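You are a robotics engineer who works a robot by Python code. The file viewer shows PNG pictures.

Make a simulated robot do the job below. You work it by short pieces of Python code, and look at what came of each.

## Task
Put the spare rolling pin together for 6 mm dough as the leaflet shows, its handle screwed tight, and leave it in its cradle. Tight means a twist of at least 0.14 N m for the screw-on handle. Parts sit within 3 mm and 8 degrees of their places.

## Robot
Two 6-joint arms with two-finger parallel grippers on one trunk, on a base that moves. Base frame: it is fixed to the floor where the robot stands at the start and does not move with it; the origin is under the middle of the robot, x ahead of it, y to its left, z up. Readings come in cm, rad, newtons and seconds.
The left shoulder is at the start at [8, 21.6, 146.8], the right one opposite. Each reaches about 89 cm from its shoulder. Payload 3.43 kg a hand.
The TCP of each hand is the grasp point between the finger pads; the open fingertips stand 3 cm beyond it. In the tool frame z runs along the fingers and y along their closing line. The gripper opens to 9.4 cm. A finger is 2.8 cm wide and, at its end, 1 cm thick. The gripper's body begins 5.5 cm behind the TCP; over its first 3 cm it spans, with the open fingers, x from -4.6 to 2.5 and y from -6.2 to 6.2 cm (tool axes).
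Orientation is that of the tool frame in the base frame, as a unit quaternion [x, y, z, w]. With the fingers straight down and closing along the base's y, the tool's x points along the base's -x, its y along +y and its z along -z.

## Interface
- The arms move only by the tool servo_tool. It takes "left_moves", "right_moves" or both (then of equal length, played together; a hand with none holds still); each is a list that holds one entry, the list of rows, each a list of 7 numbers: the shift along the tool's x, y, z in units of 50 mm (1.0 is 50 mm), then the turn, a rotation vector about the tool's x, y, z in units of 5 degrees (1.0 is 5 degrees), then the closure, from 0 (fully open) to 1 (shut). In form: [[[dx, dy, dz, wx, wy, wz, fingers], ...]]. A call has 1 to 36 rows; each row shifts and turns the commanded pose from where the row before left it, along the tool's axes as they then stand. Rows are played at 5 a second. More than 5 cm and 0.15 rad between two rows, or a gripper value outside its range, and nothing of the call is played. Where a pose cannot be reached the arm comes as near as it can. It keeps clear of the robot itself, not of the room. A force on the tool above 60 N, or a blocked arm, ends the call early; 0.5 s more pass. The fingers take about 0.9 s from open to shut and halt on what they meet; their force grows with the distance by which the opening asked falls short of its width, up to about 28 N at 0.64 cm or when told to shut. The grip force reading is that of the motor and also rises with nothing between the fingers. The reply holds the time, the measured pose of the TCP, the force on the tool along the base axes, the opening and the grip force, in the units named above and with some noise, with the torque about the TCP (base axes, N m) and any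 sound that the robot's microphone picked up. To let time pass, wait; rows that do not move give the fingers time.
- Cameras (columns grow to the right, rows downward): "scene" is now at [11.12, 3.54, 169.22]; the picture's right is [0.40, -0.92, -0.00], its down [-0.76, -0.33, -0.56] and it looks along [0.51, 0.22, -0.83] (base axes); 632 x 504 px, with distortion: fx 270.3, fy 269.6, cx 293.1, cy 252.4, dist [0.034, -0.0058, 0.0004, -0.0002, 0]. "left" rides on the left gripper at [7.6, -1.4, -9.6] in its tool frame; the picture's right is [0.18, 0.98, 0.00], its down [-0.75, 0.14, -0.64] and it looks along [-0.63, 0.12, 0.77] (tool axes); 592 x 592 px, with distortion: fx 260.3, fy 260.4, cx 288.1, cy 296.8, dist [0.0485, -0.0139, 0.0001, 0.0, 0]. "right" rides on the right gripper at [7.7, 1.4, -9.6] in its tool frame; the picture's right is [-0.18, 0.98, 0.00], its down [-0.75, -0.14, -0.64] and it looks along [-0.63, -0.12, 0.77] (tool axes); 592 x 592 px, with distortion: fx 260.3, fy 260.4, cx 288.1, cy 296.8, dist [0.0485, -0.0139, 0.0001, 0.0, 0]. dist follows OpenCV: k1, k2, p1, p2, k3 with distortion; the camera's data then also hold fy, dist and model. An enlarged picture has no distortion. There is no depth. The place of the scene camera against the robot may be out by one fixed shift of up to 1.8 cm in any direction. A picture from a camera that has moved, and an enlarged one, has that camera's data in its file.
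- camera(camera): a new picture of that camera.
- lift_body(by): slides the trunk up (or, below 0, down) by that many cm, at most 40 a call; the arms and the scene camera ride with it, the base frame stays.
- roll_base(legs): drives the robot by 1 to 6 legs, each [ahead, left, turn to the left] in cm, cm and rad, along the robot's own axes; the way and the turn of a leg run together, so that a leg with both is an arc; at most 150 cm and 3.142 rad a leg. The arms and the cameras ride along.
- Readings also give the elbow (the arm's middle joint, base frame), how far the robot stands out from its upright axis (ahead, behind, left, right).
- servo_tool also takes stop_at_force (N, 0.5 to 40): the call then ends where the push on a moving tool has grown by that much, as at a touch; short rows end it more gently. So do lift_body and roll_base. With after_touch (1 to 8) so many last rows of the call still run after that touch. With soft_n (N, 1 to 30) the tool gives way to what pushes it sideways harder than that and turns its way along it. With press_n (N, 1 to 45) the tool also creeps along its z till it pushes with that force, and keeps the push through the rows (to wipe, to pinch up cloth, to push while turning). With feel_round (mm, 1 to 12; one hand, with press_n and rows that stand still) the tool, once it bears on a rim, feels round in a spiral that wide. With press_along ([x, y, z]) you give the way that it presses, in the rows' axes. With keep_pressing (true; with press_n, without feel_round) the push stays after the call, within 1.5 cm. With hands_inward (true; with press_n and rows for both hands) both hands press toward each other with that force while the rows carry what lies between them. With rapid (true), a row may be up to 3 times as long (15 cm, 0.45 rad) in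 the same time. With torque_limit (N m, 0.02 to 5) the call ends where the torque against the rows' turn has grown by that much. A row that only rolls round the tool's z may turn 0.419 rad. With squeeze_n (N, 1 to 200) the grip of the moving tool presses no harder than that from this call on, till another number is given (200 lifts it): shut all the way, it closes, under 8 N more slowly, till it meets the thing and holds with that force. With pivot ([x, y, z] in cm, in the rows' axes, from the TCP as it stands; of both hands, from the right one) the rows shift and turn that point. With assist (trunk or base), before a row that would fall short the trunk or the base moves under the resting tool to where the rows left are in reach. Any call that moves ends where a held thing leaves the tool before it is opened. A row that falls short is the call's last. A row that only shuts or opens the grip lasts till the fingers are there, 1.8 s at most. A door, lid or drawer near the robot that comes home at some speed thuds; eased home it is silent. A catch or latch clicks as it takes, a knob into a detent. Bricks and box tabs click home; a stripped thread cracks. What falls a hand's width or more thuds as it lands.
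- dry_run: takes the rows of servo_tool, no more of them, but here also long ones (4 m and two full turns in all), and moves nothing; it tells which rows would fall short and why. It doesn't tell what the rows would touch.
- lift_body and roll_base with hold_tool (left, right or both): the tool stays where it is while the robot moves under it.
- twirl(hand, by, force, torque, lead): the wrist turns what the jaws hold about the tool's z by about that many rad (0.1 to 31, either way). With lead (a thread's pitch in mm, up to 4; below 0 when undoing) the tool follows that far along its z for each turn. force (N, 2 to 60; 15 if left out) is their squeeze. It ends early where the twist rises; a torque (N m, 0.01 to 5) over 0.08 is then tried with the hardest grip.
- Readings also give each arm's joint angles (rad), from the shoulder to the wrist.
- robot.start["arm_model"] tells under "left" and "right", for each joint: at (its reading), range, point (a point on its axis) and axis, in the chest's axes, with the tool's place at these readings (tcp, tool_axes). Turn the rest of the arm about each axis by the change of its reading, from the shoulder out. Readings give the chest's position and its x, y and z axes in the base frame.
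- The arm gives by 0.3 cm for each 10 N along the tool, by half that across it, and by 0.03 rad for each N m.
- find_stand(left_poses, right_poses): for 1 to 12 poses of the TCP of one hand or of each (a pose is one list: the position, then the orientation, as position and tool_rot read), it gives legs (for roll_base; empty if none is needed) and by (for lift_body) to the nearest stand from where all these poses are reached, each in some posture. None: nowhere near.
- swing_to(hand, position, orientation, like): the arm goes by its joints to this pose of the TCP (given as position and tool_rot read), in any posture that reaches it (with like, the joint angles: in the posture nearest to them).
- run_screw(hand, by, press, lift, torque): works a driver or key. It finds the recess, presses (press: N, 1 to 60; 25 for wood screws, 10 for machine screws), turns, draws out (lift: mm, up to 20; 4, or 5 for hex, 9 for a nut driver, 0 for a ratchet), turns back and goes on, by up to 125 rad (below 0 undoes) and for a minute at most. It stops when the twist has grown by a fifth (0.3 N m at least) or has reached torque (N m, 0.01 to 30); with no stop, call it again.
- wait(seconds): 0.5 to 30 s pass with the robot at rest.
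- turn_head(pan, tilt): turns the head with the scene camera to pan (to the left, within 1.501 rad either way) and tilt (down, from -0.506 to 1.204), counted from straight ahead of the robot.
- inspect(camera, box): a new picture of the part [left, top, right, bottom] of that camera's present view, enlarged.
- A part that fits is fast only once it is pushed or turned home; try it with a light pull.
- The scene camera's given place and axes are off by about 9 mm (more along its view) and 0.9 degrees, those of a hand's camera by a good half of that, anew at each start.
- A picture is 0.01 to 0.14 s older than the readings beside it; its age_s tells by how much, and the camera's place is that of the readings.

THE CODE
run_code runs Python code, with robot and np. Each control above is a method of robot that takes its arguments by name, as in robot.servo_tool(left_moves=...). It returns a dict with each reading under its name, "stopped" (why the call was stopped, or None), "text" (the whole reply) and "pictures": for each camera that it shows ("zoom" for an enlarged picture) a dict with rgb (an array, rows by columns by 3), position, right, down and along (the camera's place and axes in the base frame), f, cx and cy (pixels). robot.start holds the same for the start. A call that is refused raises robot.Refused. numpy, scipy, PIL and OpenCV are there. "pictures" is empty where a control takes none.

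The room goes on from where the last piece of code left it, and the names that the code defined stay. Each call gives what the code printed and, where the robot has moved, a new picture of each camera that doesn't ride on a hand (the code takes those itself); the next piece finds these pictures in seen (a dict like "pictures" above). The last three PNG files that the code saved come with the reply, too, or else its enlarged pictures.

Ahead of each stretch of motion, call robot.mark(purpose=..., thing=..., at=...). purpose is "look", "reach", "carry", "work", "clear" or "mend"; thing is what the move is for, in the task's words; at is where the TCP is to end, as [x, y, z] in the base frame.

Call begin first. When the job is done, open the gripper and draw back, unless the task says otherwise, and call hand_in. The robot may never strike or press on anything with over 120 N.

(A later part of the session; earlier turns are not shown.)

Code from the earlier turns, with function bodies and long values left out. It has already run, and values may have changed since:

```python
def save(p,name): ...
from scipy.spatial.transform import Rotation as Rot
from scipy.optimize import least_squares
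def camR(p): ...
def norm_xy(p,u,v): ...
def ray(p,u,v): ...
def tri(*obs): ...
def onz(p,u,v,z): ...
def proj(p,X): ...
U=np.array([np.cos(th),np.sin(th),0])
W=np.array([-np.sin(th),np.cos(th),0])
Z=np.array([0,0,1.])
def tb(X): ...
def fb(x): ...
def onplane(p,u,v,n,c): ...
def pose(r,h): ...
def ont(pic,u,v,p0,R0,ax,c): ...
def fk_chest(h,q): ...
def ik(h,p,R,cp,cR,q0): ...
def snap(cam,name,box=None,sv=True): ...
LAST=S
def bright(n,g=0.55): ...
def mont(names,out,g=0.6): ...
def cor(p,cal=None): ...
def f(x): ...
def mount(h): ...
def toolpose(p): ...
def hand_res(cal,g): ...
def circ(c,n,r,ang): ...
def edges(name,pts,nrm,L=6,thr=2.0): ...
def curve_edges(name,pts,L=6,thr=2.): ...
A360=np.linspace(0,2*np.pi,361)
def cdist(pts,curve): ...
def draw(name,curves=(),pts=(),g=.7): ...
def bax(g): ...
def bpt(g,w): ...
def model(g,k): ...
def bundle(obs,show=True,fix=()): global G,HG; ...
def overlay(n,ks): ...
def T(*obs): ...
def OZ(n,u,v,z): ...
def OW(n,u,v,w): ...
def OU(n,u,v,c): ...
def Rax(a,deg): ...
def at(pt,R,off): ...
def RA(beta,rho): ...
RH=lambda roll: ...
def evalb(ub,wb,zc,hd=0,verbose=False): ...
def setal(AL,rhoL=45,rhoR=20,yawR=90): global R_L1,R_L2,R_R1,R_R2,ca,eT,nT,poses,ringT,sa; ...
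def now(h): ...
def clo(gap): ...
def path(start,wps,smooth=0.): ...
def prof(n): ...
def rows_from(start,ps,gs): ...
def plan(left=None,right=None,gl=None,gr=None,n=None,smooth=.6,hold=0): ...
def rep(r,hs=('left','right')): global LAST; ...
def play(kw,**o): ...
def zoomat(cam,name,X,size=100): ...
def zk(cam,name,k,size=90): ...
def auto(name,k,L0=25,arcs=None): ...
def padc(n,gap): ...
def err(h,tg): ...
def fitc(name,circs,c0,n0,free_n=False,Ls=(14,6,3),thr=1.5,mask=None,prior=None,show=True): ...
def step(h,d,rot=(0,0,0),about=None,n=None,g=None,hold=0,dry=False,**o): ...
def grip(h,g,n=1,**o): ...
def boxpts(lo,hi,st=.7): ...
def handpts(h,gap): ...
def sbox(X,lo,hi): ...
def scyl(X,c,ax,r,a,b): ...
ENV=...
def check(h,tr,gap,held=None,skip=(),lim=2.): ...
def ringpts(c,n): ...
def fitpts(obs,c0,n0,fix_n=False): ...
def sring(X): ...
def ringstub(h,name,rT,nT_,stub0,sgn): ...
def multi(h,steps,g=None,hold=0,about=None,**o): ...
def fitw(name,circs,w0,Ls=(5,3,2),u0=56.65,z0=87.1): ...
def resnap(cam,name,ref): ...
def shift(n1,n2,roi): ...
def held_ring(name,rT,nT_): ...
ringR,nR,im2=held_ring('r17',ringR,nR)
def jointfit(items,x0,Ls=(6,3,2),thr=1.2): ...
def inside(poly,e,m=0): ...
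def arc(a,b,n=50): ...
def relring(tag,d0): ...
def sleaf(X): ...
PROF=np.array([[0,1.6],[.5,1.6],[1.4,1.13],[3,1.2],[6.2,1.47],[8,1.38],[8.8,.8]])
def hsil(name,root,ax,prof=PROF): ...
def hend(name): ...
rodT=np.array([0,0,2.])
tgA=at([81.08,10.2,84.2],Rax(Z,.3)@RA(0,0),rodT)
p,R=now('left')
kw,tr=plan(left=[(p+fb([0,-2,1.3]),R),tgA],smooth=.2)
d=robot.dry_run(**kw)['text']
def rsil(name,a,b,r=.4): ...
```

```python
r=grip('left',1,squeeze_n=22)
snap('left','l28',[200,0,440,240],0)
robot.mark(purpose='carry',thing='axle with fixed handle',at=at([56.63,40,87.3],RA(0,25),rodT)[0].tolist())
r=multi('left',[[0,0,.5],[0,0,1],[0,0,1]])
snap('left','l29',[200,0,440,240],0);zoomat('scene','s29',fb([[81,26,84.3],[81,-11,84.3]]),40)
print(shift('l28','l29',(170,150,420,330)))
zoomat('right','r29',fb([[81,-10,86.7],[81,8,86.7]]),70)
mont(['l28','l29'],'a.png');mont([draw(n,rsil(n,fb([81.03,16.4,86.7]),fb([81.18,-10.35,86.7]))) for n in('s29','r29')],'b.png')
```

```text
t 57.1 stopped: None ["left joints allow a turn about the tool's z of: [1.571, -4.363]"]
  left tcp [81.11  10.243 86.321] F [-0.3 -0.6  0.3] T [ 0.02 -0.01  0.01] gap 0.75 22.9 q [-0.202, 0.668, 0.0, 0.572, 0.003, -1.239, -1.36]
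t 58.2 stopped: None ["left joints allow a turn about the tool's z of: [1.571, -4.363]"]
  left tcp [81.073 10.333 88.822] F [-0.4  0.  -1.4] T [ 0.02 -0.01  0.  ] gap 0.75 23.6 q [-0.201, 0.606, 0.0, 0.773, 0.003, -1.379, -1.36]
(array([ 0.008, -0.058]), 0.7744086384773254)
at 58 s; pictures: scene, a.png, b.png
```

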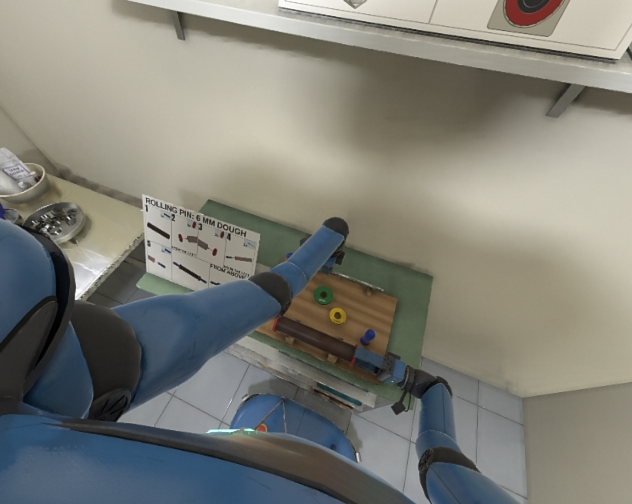

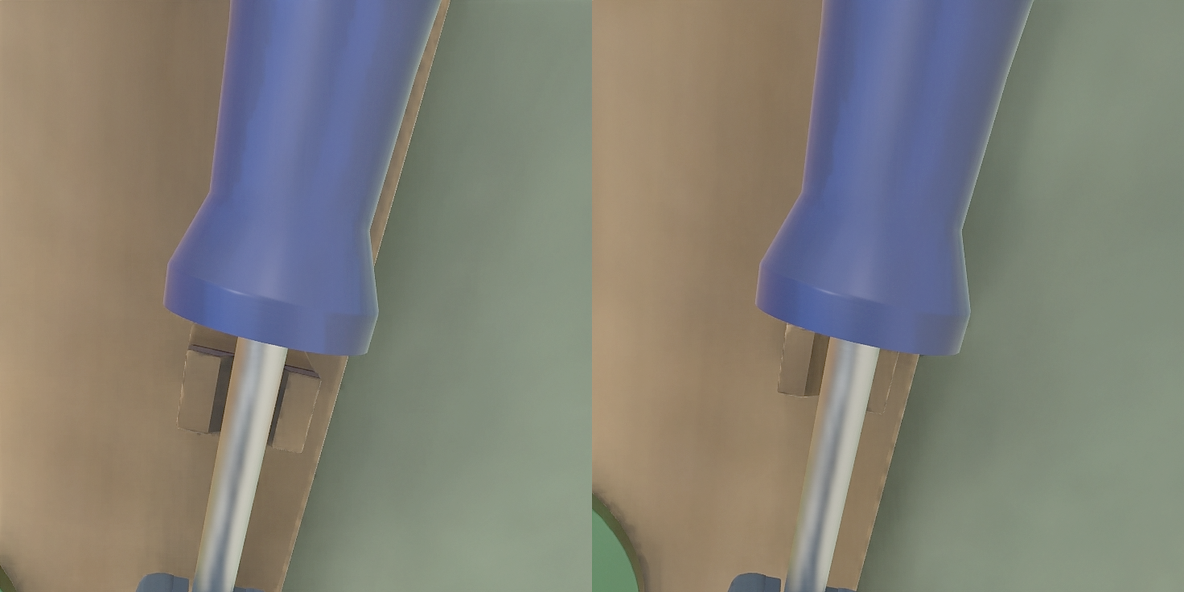

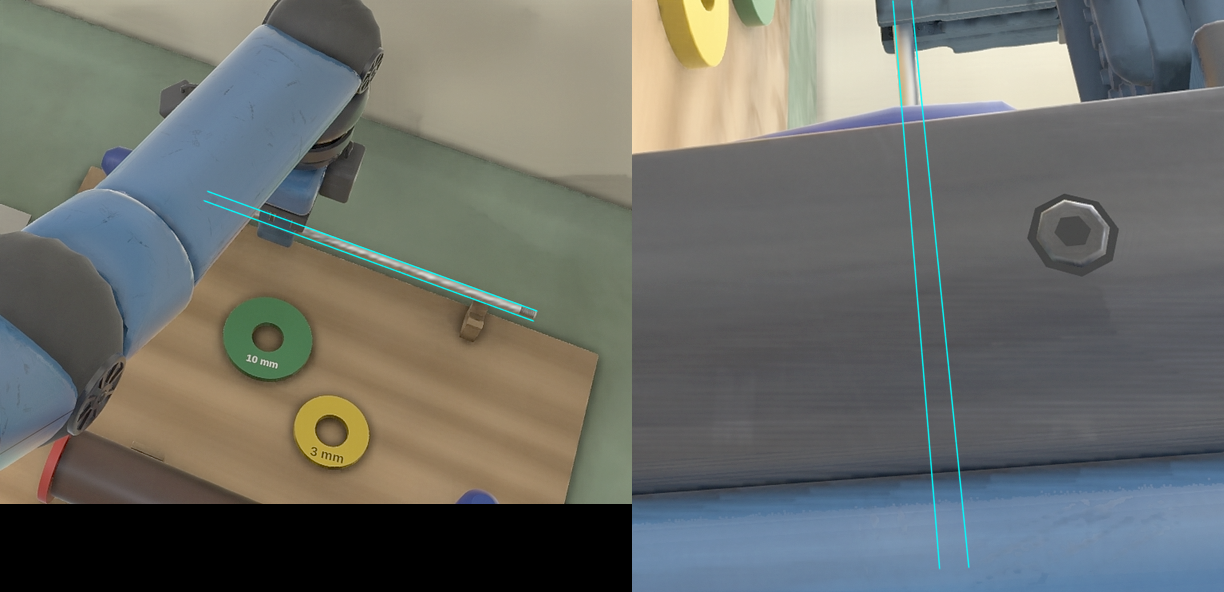

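```python
rodT=np.array([0,0,2.1]);tipT=rodT+[-20.55,0,0];rootT=rodT+[6.2,0,0]
t=A360[::45];axpts=np.concatenate([rodT+np.c_[np.full(len(t),x),r*np.cos(t),r*np.sin(t)] for x,r in [(x,.4) for x in np.arange(-20.55,6,1)]+[(x,1.6) for x in np.arange(6.2,15.3,1)]]),0
ENV['rhand']=lambda X:np.minimum(sbox(X,[55,-16,82],[58.2,-6.7,92]),sbox(X,[47,-35,82],[61.5,-14.5,92.2]))
R_I=RA(0,25)
tgI=at([56.3,41,91.6],R_I,rodT)
wps=[at([75,10.3,93.5],RA(0,6),rodT),at([60,13.5,94.5],RA(0,16),rodT),at([56.5,32,93.8],R_I,rodT),tgI]
kw,tr=plan(left=wps,smooth=.8,n=24);d=robot.dry_run(**kw)['text'];print(d);check('left',tr['left'],.75,axpts,lim=4)
```

```text
left hand would fall short: row 19, 20, 21, 22, 23, 24 (row 19: the arm would meet the robot's body; short by 2.4 cm and 0.017 rad; another posture of the arm reaches the last pose; with assist the robot looks for a place from which the rows are in reach)
left 24 {('fing', 'axle'): (1.09, 0), ('held', 'axle'): (-0.03, 0), ('held', 'leaf'): (1.6, 9), ('held', 'handle'): (3.5, 8), ('held', 'rhand'): (3.2, 11), ('fing', 'barrel'): (3.53, 12), ('fing', 'red'): (2.7, 13), ('held', 'red'): (1.47, 21), ('held', 'barrel'): (2.37, 21)} q [ 0.817 -0.228  0.     1.962  0.316 -1.432 -2.383]
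at 58 s; pictures: scene
```

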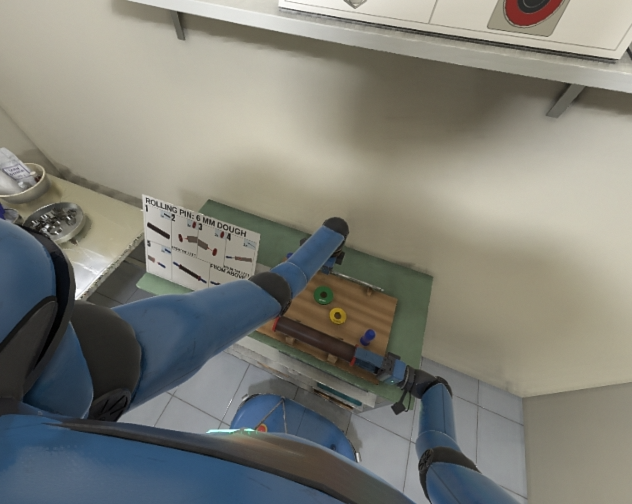

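```python
del ENV['axle']
R_I=RA(0,0)
tgI=at([56.3,41,91.6],R_I,rodT)
wps=[at([75,9.8,93.5],R_I,rodT),at([59,11.5,94],R_I,rodT),at([56.7,32,93.5],R_I,rodT),tgI]
kw2,tr2=plan(left=wps+[at([56.6,39.2,87.3],R_I,rodT),at([56.6,20,87.3],R_I,rodT)],smooth=.3,n=36);print(robot.dry_run(**kw2)['text']);check('left',tr2['left'],.75,lim=4)
kw,tr=plan(left=wps,smooth=.8,n=24);d=robot.dry_run(**kw)['text'];print(d);check('left',tr['left'],.75,axpts,lim=4)
```

```text
every row is in reach
left 36 {('fing', 'barrel'): (0.55, 35), ('fing', 'red'): (0.6, 35), ('fing', 'leaf'): (2.54, 26)} q [-0.037 -0.194  0.     1.864  0.    -1.67  -1.533]
every row is in reach
left 24 {('held', 'leaf'): (3.38, 9), ('held', 'handle'): (3.12, 8), ('held', 'red'): (1.37, 21), ('fing', 'barrel'): (3.17, 13), ('held', 'barrel'): (2.27, 21), ('held', 'rhand'): (1.79, 11), ('fing', 'red'): (2.47, 13)} q [ 0.615 -0.023  0.     1.829  0.    -1.806 -2.184]
at 58 s; pictures: scene
```

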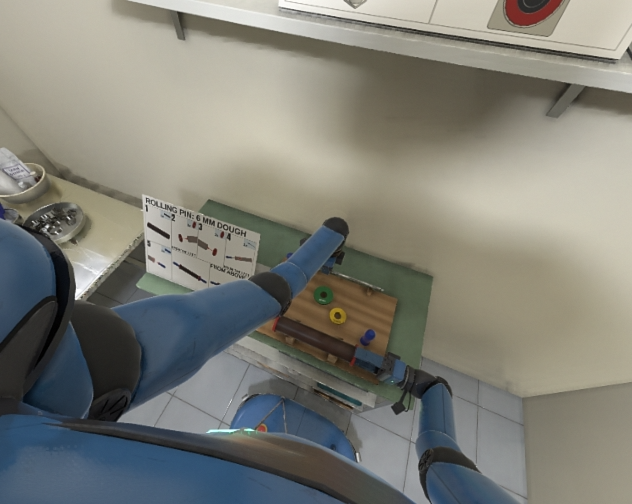

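```python
wps=[at([75,10,94],R_I,rodT),at([60,12.5,94.5],R_I,rodT),at([56.7,32,93.5],R_I,rodT),tgI]
kw,tr=plan(left=wps,smooth=.8,n=24);d=robot.dry_run(**kw)['text'];print(d);check('left',tr['left'],.75,axpts,lim=4)
assert d.startswith('every')
r=play(kw);err('left',tgI)
snap('left','l30',[200,0,440,240],0);print(shift('l29','l30',(170,150,420,330)))
p,R=now('left');tip,root=p+R@tipT,p+R@rootT
zoomat('right','r30',[tip,fb([56.6,18,87.3])],70);zoomat('scene','s30',[root,fb([56.6,10,87.3])],50)
mont([draw(n,rsil(n,root,tip)+[proj(cor(n),circ(fb([56.6,17.4,87.22]),W,3.1,A360))]) for n in('s30','r30')],'a.png');mont(['s30','r30'],'b.png')
```

```text
every row is in reach
left 24 {('held', 'leaf'): (2.4, 9), ('held', 'handle'): (3.61, 8), ('held', 'rhand'): (2.83, 11), ('fing', 'red'): (2.85, 13), ('fing', 'barrel'): (3.63, 13), ('held', 'red'): (1.38, 21), ('held', 'barrel'): (2.28, 21)} q [ 0.615 -0.023  0.     1.829  0.    -1.806 -2.184]
t 63.4 stopped: None ["left joints allow a turn about the tool's z of: [0.698, -5.061]"]
  left tcp [56.399 40.976 93.858] F [ 0.  -0.3 -1.8] T [-0.01 -0.02  0.01] gap 0.75 23.2 q [0.614, -0.026, 0.0, 1.831, 0.005, -1.805, -2.183]
  err pos [ 0.099 -0.024  0.158] rot deg [-0.248 -0.2   -0.048]
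Traceback (most recent call last):
  File "code62", line 5, in <module>
    snap('left','l30',[200,0,440,240],0);print(shift('l29','l30',(170,150,420,330)))
                                               ~~~~~^^^^^^^^^^^^^^^^^^^^^^^^^^^^^^^
  File "code38", line 12, in shift
    sp=lambda l,c,r:(l-r)/(2*(l-2*c+r));return np.array([i-x0+sp(*m[j,i-1:i+2]),j-y0+sp(*m[j-1:j+2,i])]),float(m.max())
                                                                                     ~~^^^^^^^^^^^^^^^
TypeError: shift.<locals>.<lambda>() missing 1 required positional argument: 'r'
at 63 s; pictures: scene, 324_zoom.png
```

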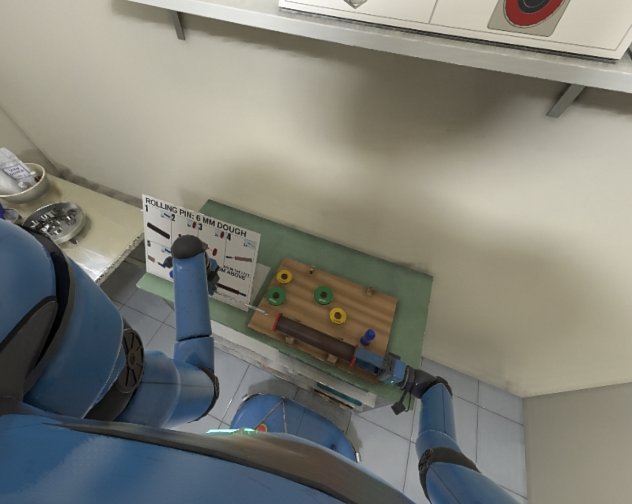

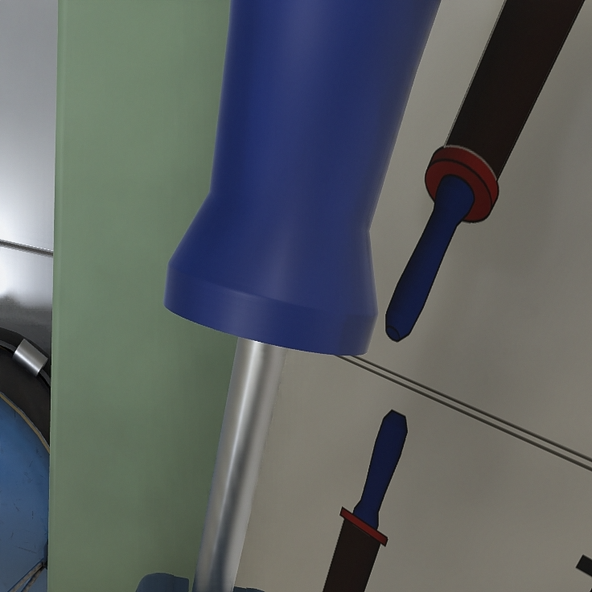

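```python
p,R=now('left');tip,root=p+R@tipT,p+R@rootT;print(tb(tip),tb(root))
zoomat('right','r30',[tip,fb([56.6,18,87.3])],70);zoomat('scene','s30',[p+R@rodT,fb([56.6,12,87.3])],50)
mont([draw(n,rsil(n,root,tip)+[proj(cor(n),circ(fb([56.6,17.4,87.22]),W,3.1,A360))]) for n in('r30','s30')],'a.png');mont(['r30','s30'],'b.png',1)
```

```text
[56.389 20.417 91.847] [56.411 47.167 91.731]
at 63 s; pictures: a.png, b.png
```

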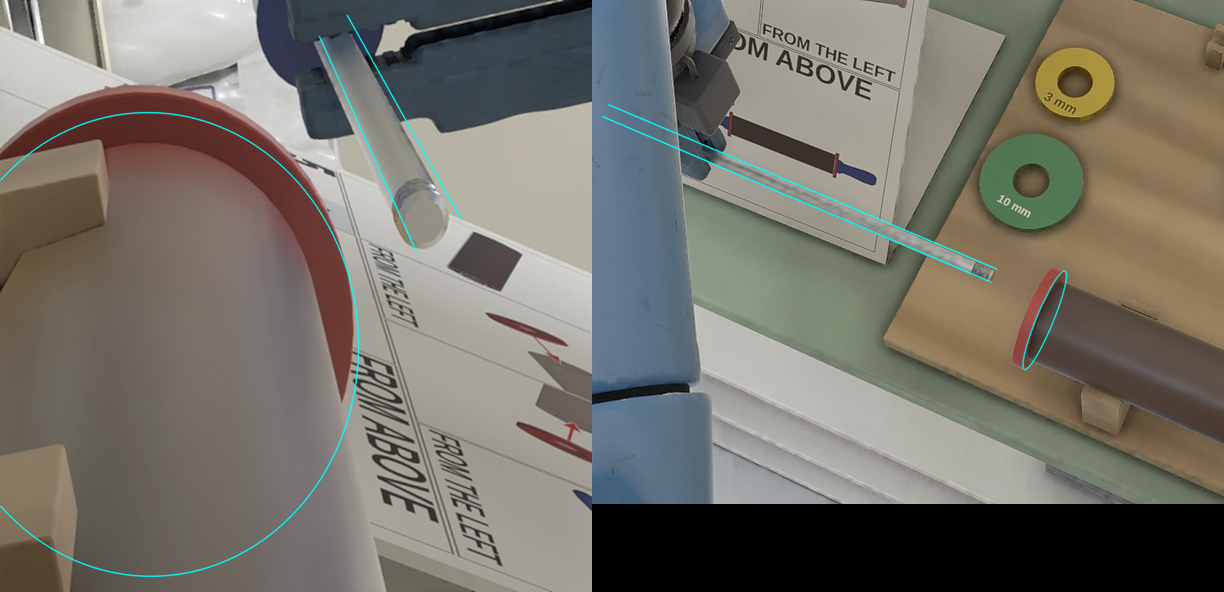

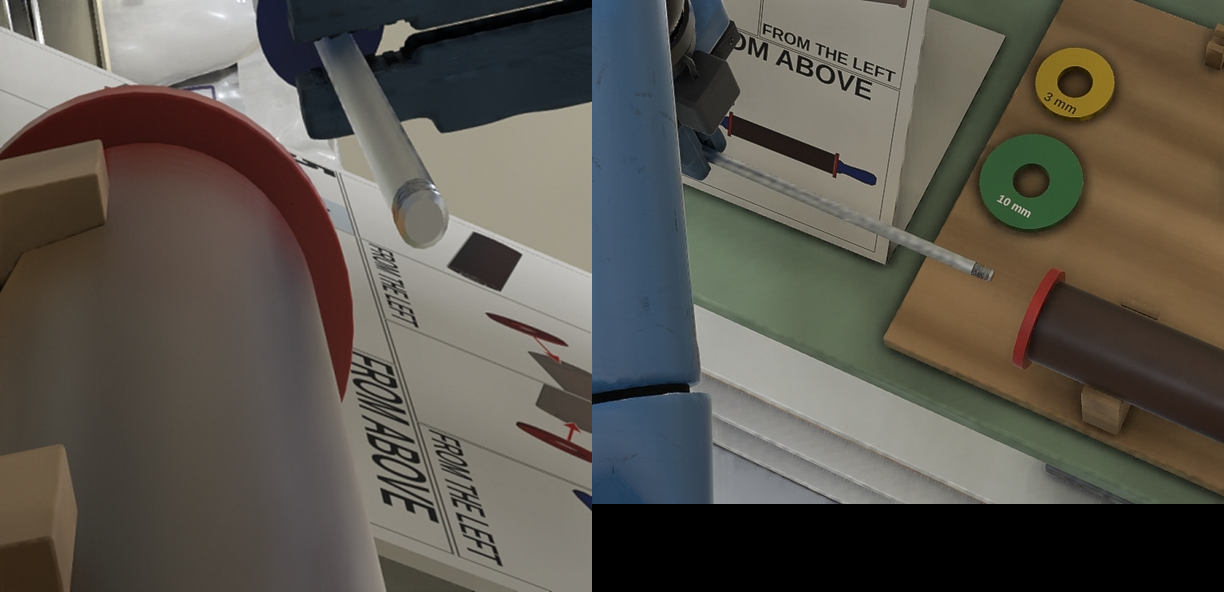

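```python
UB,ZB=56.6,87.28
def anchor_right(name,ang=arc(175,275,60),L=(35,12,4,2),pts=None):
    pc=cor(name);p,R=toolpose(name);cr=p+R@ringR;c0=fb([UB,-7.04,ZB-.03])
    def mk(x):
        Q=Rot.from_rotvec(U*x[0]+Z*x[1]).as_matrix();q=dict(pc);q['position']=c0+Q@(pc['position']-cr)
        for k in('right','down','along'): q[k]=Q@pc[k]
        return q
    cl=fb([UB,17.36,ZB]);f=lambda x,e:cdist(e,proj(mk(x),circ(cl,W,2.5,A360)))
    x=least_squares(f,[0,0.],args=(np.array(pts,float),),x_scale=.001).x
    for l in (4,2):
        e=curve_edges(name,proj(mk(x),circ(cl,W,2.5,ang)),l,1);s=least_squares(f,x,args=(e,),loss='cauchy',x_scale=.001);x=s.x
    print('rot',np.degrees(x),'rms',s.fun.std(),len(e));return mk(x),e
q,e=anchor_right('r30',pts=[(145,143),(215,158),(270,198),(303,255)])
zoomat('scene','s30z',[tip,fb([56.6,15,87.3])],40)
print('scene tip',OZ('s30',401,275,91.7))
print('tip',tb(onplane(q,423,215,W,20.5)),'grip',tb(onplane(q,334,46,W,39.6)))
mont([draw('r30',[proj(q,circ(fb([UB,17.4,ZB-.07]),W,3.1,A360)),proj(q,circ(onplane(q,423,215,W,20.5),W,.28,A360)),proj(q,circ(onplane(q,334,46,W,39.6),W,.4,A360)),proj(q,circ(onplane(q,423,215,W,20.5)+1.3*W,W,.4,A360))],[e]),'s30z'],'a.png')
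```

```text
rot [-0.021 -0.42 ] rms 0.3750726308421514 60
scene tip [56.43  20.486 91.7  ]
tip [56.326 20.5   91.652] grip [56.322 39.6   91.384]
at 63 s; pictures: a.png
```

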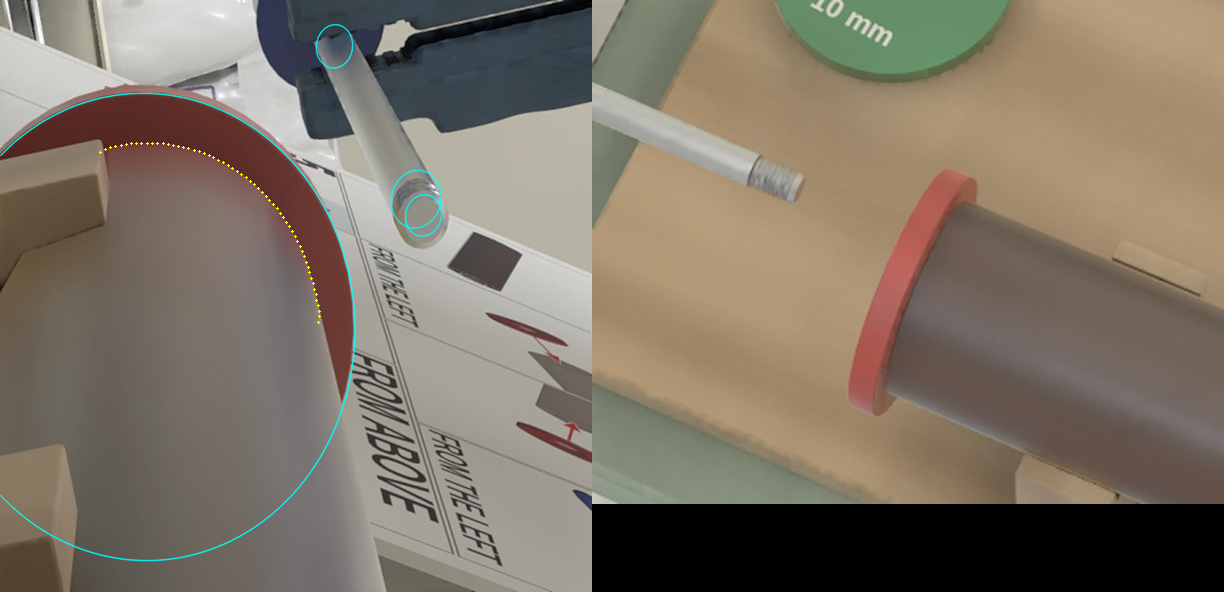

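```python
r=multi('left',[[.05,-.2,-.7,.1],[.1,-.5,-1.5,.2],[.1,-.5,-1.5,.2],[0,-.45,-.67,.1],[0,-.35,0]],about=tipT)
p,R=now('left');tip,root=p+R@tipT,p+R@rootT;print(tb(tip),tb(root))
zoomat('right','r31',[fb([56.6,28,87.3])],70);zoomat('scene','s31',[fb([56.6,38,87.3]),fb([56.6,12,87.3])],40);zoomat('scene','s31z',[fb([56.6,19,87.3])],40)
mont(['r31','s31z'],'a.png',.7);mont([draw('s31',rsil('s31',fb([UB,40,ZB]),fb([UB,18,ZB]))+rsil('s31',fb([UB,17.4,ZB]),fb([UB,5,ZB]),2.5))],'b.png')
```

```text
t 64.7 stopped: None ["left joints allow a turn about the tool's z of: [0.873, -5.061]"]
  left tcp [56.623 38.95  89.581] F [-0.2  0.3 -1.7] T [ 0.01  0.04 -0.01] gap 0.75 23.5 q [0.553, -0.058, 0.0, 1.735, -0.005, -1.676, -2.124]
[56.592 18.419 87.301] [56.628 45.168 87.535]
at 65 s; pictures: scene, a.png, b.png
```

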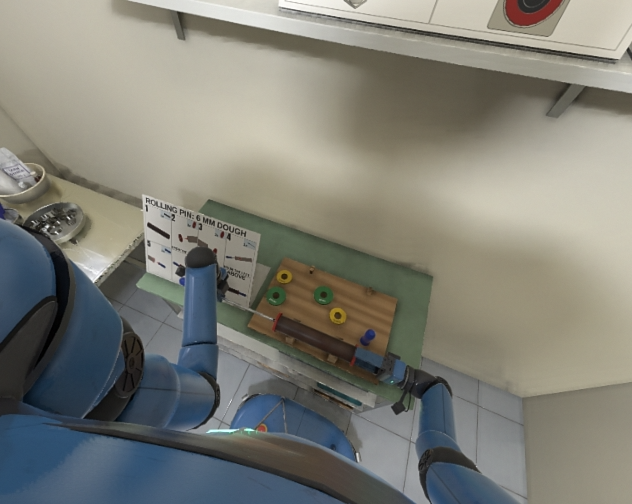

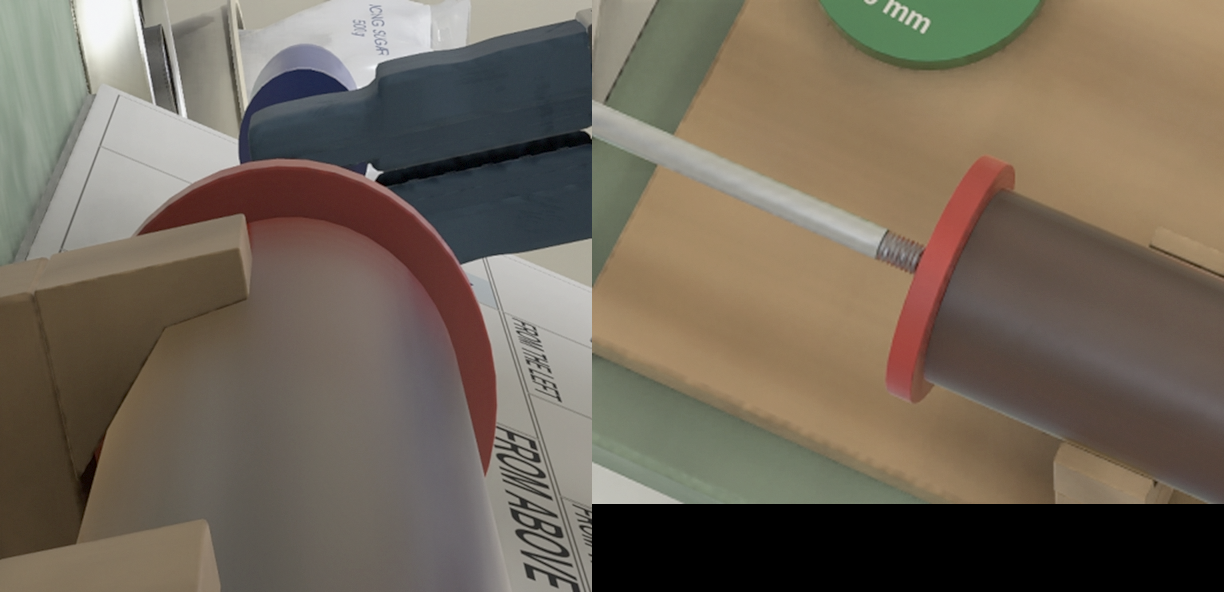

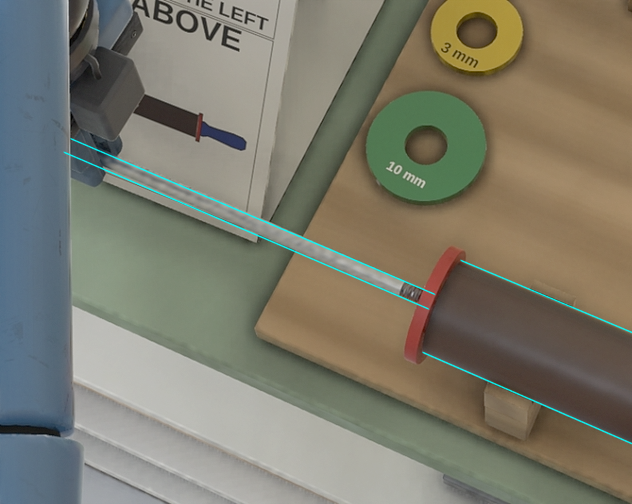

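```python
def cyl_u(name,w0,w1,r,u0=UB,L=7,z=None):
    z=ZB if z is None else z
    pc=cor(name);out=[]
    for sg,cu in zip((0,1),rsil(name,fb([u0,w0,z]),fb([u0,w1,z]),r)):
        e=curve_edges(name,cu,L,1.2)
        f=lambda pts:np.array([tb(onz(pc,a,b,z)) for a,b in pts])
        X=f(e);X0=f(cu[[0,-1]]);du=X[:,0]-X0[:,0].mean()
        s=least_squares(lambda k:k[0]+k[1]*(X[:,1]-w0)/(w1-w0)-du,[np.median(du),0],loss='cauchy',f_scale=.02).x
        out.append([s[0],s[0]+s[1]])
    out=np.array(out);print(name,'w',w0,w1,'u',u0+out.mean(0),'dr',(out[0]-out[1])/2);return u0+out.mean(0)
cyl_u('s31z',17,10,2.5);cyl_u('s31z',20,27,.4);cyl_u('s31',20.5,36,.4,L=4);cyl_u('s31',17,8,2.5,L=4)
q,e=anchor_right('r31',pts=[(288,218),(358,233),(413,273),(446,330)])
pts=np.array([(239,150),(247,105),(270,78),(300,69),(335,79),(351,92)],float)
s=least_squares(lambda x:cdist(pts,proj(q,circ(fb([x[0],45.2,x[1]]),W,1.6,A360))),[UB,ZB]);print('flange',s.x,s.fun)
```

```text
s31z w 17 10 u [56.548 56.545] dr [ 0.019 -0.032]
s31z w 20 27 u [56.612 56.665] dr [-0.034  0.001]
s31 w 20.5 36 u [56.705 56.465] dr [-0.07   0.002]
s31 w 17 8 u [56.592 56.592] dr [0.072 0.075]
rot [-0.032 -0.412] rms 0.38521608311108047 60
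flange [56.822 87.387] [-1.167  0.567  0.893 -0.566 -0.83   0.371]
at 65 s; pictures: none, as the robot has not moved
```

```python
robot.mark(purpose='work',thing='axle into the barrel',at=at([UB,20.3,ZB],R_I,rodT)[0].tolist())
r=multi('left',[[-.05,-.15,0,-.1,0,.33],[0,-.3,0],[0,-.3,0],[0,-.5,0],[0,-.75,0],[0,-1,0]],about=tipT,stop_at_force=2.5,hold=2)
def look_ins(tag,w1=27):
    print('right F',tb(LAST['right_ft_force']))
    zoomat('right','r'+tag,[fb([56.6,24,87.3])],70);zoomat('scene','s'+tag,[fb([56.6,19,87.3])],40)
    mont(['r'+tag,'s'+tag],'a.png',.7)
    try: cyl_u('s'+tag,17,10,2.5);cyl_u('s'+tag,19,w1,.4)
    except Exception as ex: print(ex)
look_ins('32')
```

```text
t 66.8 stopped: stopped in row 7 (left hand): the force on the tool changed by as much as was asked; the commanded pose now lies on the row's line, as far along as the tool got ["left joints allow a turn about the tool's z of: [0.873, -5.061]", "stopped in row 7 (left hand): the force on the tool changed by as much as was asked; the commanded pose now lies on the row's line, as far along as the tool got"]
  left tcp [56.362 36.529 89.464] F [ 0.  -0.6 -1.7] T [-0.01 -0.03 -0.03] gap 0.75 23.1 q [0.496, -0.094, 0.0, 1.77, -0.005, -1.674, -2.058]
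right F [ 0.522 -1.492 -0.4  ]
s32 w 17 10 u [56.549 56.532] dr [ 0.022 -0.029]
s32 w 19 27 u [56.538 56.522] dr [-0.035 -0.001]
at 67 s; pictures: scene, a.png
```

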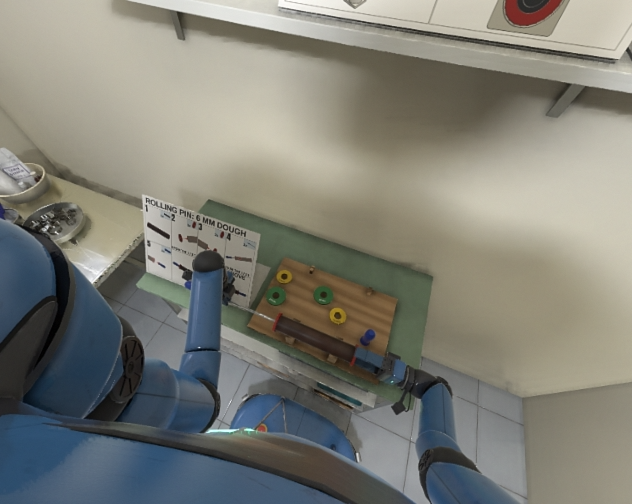

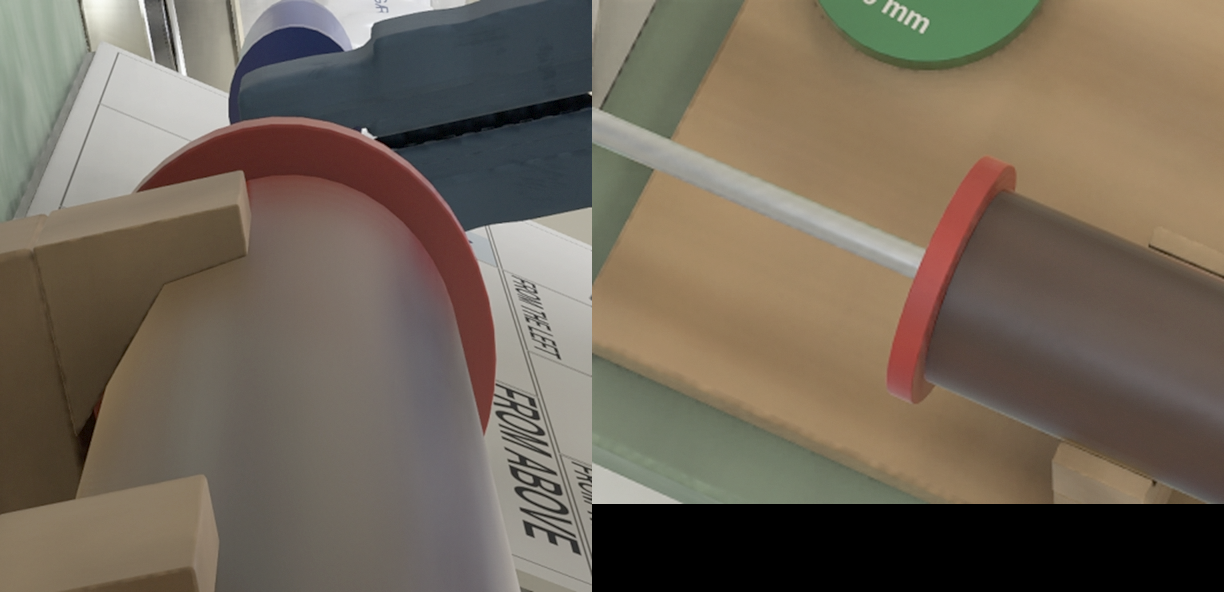

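```python
r=multi('left',[[0,-.5,0]]*16,stop_at_force=4)
look_ins('33',23)
snap('left','l33',[200,0,440,240],0);mont(['l30','l33'],'b.png')
q,e=anchor_right('r33',pts=[(286,176),(356,191),(411,231),(444,288)])
```

```text
t 70.5 stopped: None ["left joints allow a turn about the tool's z of: [1.047, -4.712]"]
  left tcp [56.474 28.614 89.375] F [ 0.3  0.7 -0.9] T [-0.04  0.01  0.04] gap 0.75 23.1 q [0.253, -0.173, 0.0, 1.843, -0.005, -1.669, -1.815]
right F [-0.608 -1.077  0.7  ]
s33 w 17 10 u [56.546 56.542] dr [ 0.015 -0.025]
s33 w 19 23 u [56.517 56.498] dr [-0.026 -0.023]
rot [-0.049 -0.251] rms 0.4898565710272681 60
at 71 s; pictures: scene, a.png, b.png
```

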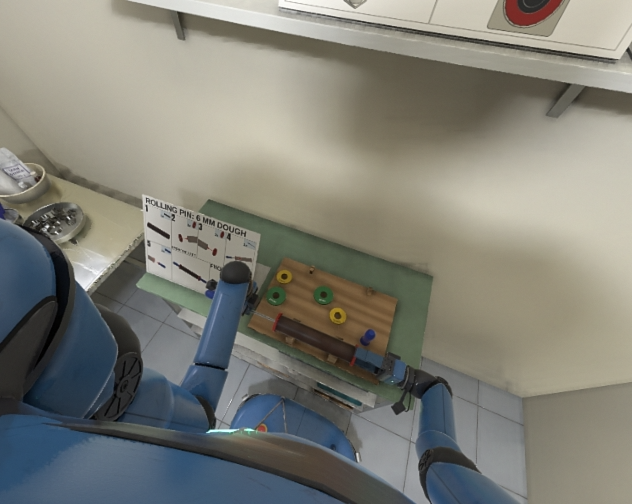

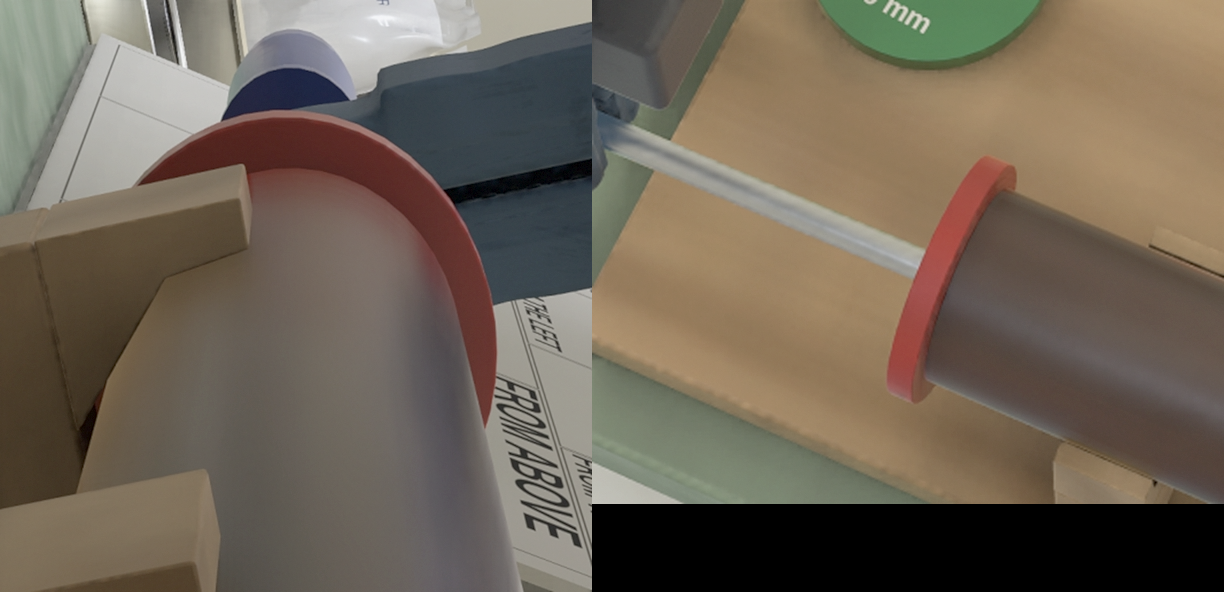

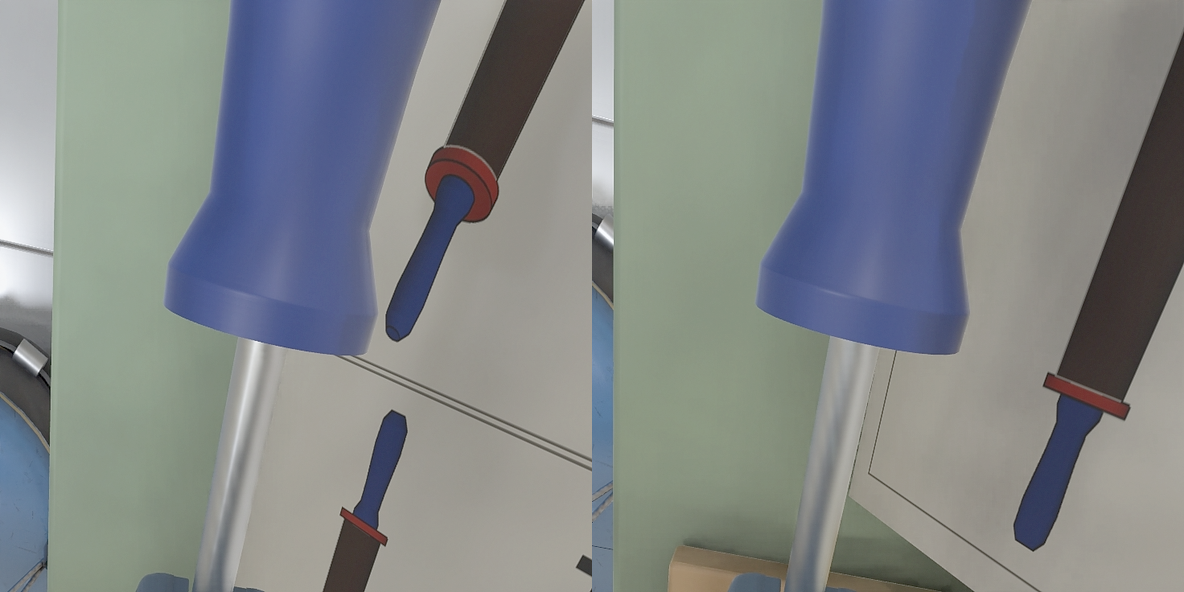

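```python
r=multi('left',[[.002,-.49,.002]]*17,stop_at_force=4)
look_ins('34',23)
snap('left','l34',None,0);zoomat('scene','s34h',[fb([56.6,-20,87.3])],70);mont(['l34','s34h'],'b.png',.8)
p,R=now('left');zoomat('right','r34h',[p+R@[0,0,-8]],110);mont(['r34h'],'c.png')
```

```text
t 74.3 stopped: None ["left joints allow a turn about the tool's z of: [1.396, -4.538]"]
  left tcp [56.559 20.151 89.352] F [ 0.5 -0.  -1.7] T [ 0.02 -0.01 -0.01] gap 0.75 23.0 q [-0.037, -0.195, 0.0, 1.864, -0.005, -1.669, -1.525]
right F [-1.116 -1.041 -0.1  ]
s34 w 17 10 u [56.549 56.541] dr [ 0.024 -0.039]
s34 w 19 23 u [56.523 56.62 ] dr [ 0.017 -0.01 ]
at 74 s; pictures: scene, a.png, b.png, c.png
```

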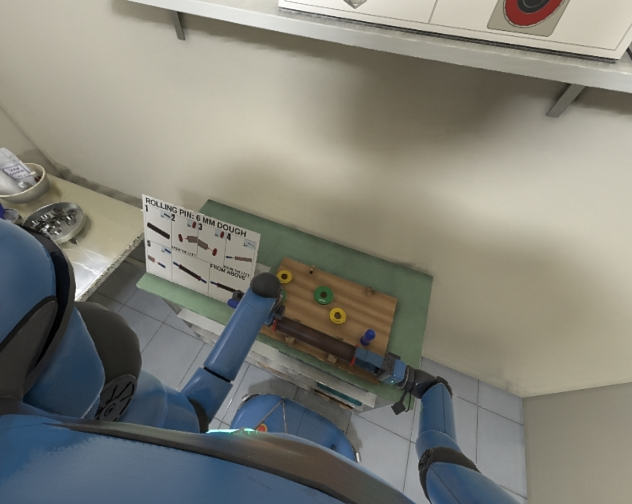

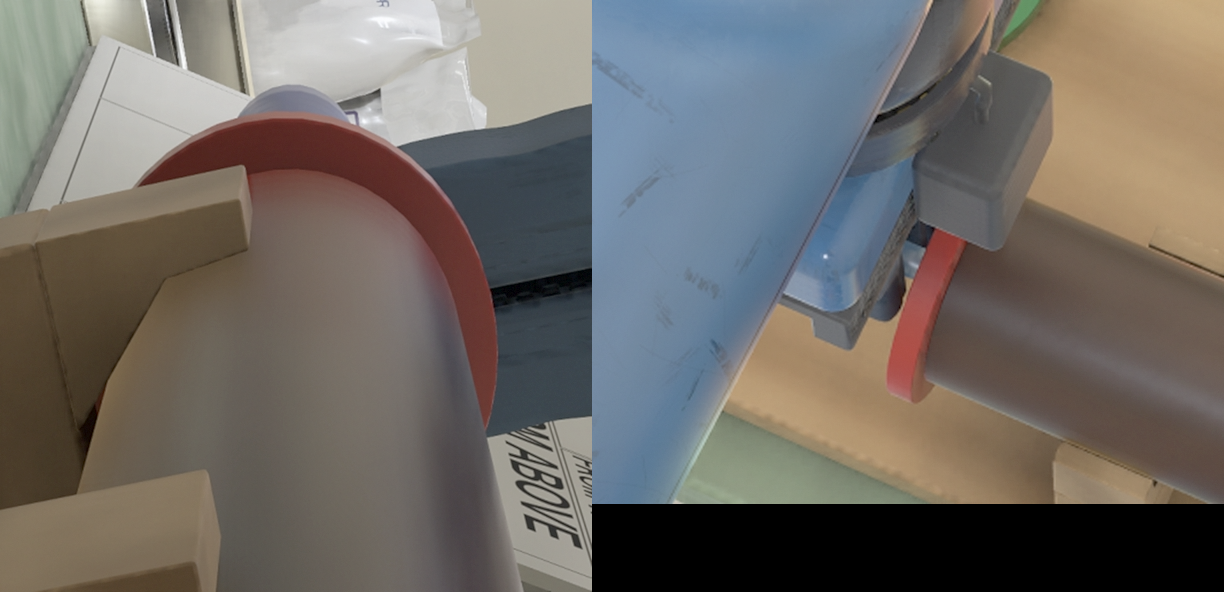

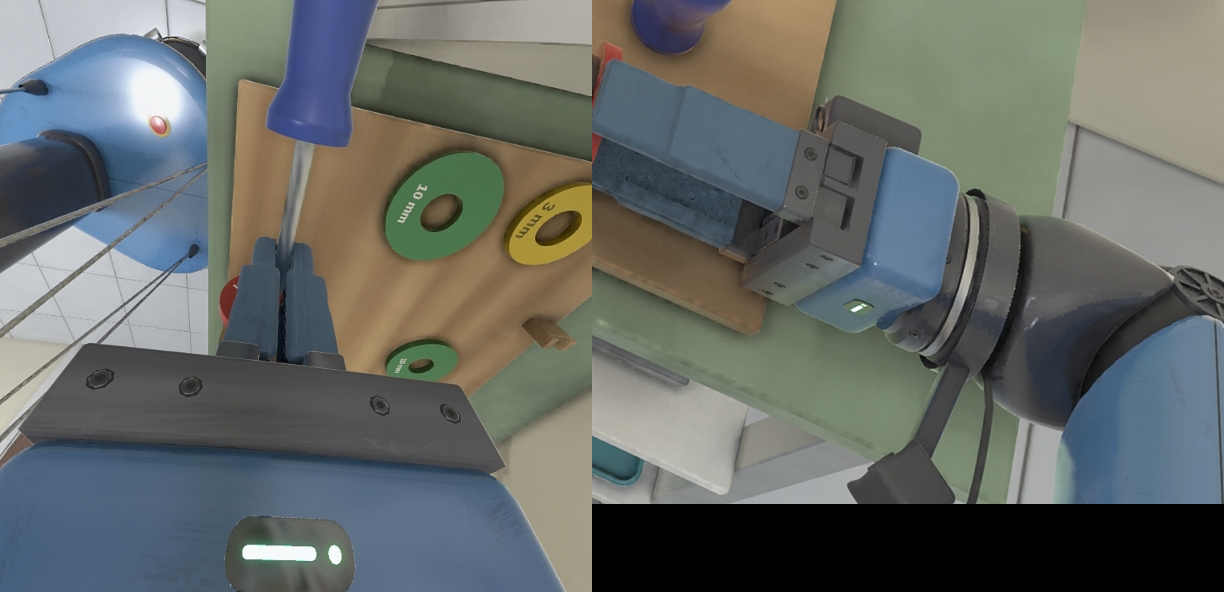

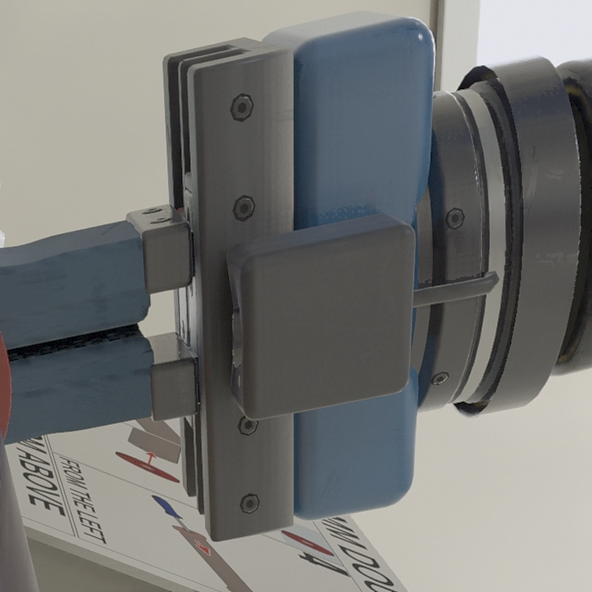

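```python
p,R=now('left')
robot.mark(purpose='reach',thing='fixed handle of the axle',at=(p+fb([0,12.5,-.4])).tolist())
kw=step('left',[0,12.5,-.4],dry=True,n=8);d=robot.dry_run(**kw)['text'];print(d);assert d.startswith('every')
r=grip('left',clo(4.6))
snap('left','l35',[200,0,440,240],0);mont(['l33','l35'],'a.png')
def fit_handle(name,root0,sgn=1,prof=None,L=(8,4,2),srange=(0,8),mask=None,pri=None):
    prof=PROF if prof is None else prof
    ss=np.linspace(*srange,70);pr=np.c_[ss,np.interp(ss,prof[:,0],prof[:,1])];x=np.array(root0,float)
    for l in L:
        E=[curve_edges(name,c,l,1.2) for c in hsil(name,fb(x),sgn*W,pr)]
        if mask: E=[e[mask(e)] for e in E]
        s=least_squares(lambda x:np.concatenate([cdist(e,c) for e,c in zip(E,hsil(name,fb(x),sgn*W,pr)) if len(e)]+([pri(x)] if pri else [])),x,loss='cauchy',f_scale=max(.7,l/5));x=s.x
    print(name,'root',x,'inl',(abs(s.fun)<1.2).sum(),len(s.fun));return x
for nm in('l33','l35'):
    p,R=toolpose(nm);x=fit_handle(nm,tb(p+R@rootT),srange=(0,4));print((fb(x)-p)@R)
```

```text
every row is in reach
t 75.3 stopped: None ["left joints allow a turn about the tool's z of: [1.396, -4.538]"]
  left tcp [56.529 20.278 89.347] F [0.8 0.1 0.2] T [-0.03 -0.01 -0.04] gap 4.65 0.0 q [-0.035, -0.197, 0.0, 1.864, -0.005, -1.669, -1.529]
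l33 root [56.42  34.983 87.2  ] inl 119 119
[ 6.356 -0.009  2.21 ]
l35 root [56.54  26.699 87.113] inl 102 119
[6.403 0.067 2.285]
at 75 s; pictures: scene, a.png
```

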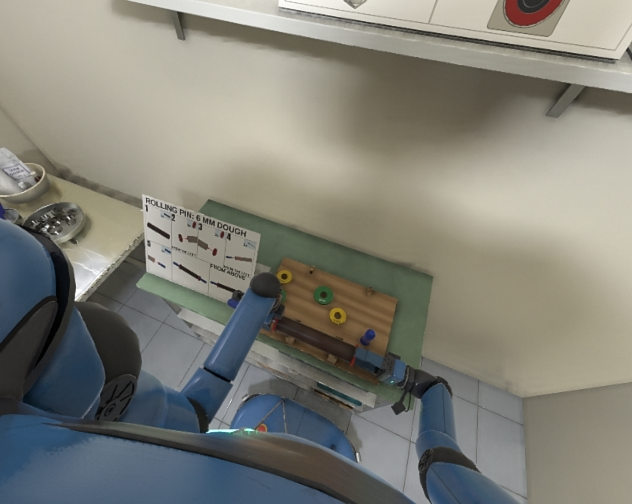

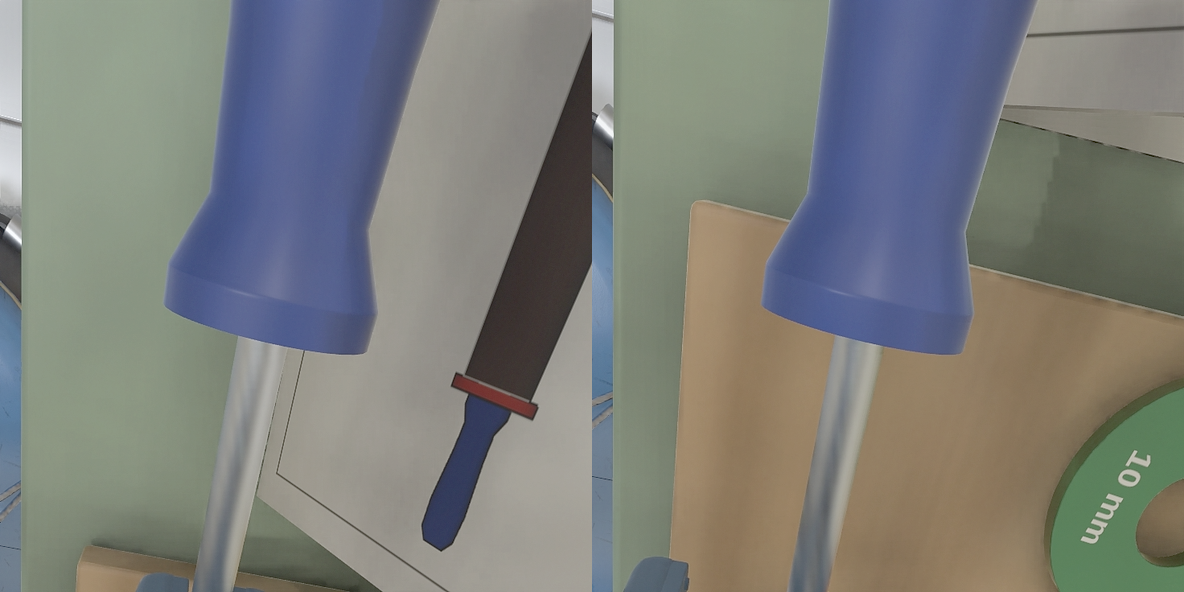

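```python
p,R=now('left')
kw,tr=plan(left=[(p+fb([.08,12.9,-.45]),R)]);check('left',tr['left'],4.65)
r=play(kw)
snap('left','l36',[180,150,400,370],0);p,R=toolpose('l36')
PROF=np.array([[0,1.6],[.5,1.6],[1.4,1.13],[3,1.2],[6.3,1.5],[8.1,1.4],[9,.8]])
x=fit_handle('l36',[56.55,26.6,87.1],srange=(1.6,8));print((fb(x)-p)@R)
mont([draw('l36',hsil('l36',fb(x),W,PROF))],'a.png')
```

```text
left 7 {('fing', 'barrel'): (1.98, 0), ('fing', 'red'): (1.72, 0), ('fing', 'leaf'): (0.69, 6)} q [ 0.396 -0.127  0.     1.785 -0.008 -1.657 -1.959]
t 77.3 stopped: None ["left joints allow a turn about the tool's z of: [1.047, -4.887]"]
  left tcp [56.558 33.205 89.04 ] F [-0.3  0.6 -0.4] T [-0.01  0.01 -0.01] gap 4.65 0.0 q [0.393, -0.129, 0.0, 1.785, -0.005, -1.656, -1.957]
l36 root [56.398 26.601 87.245] inl 126 140
[-6.616 -0.212  1.744]
at 77 s; pictures: scene, a.png
```

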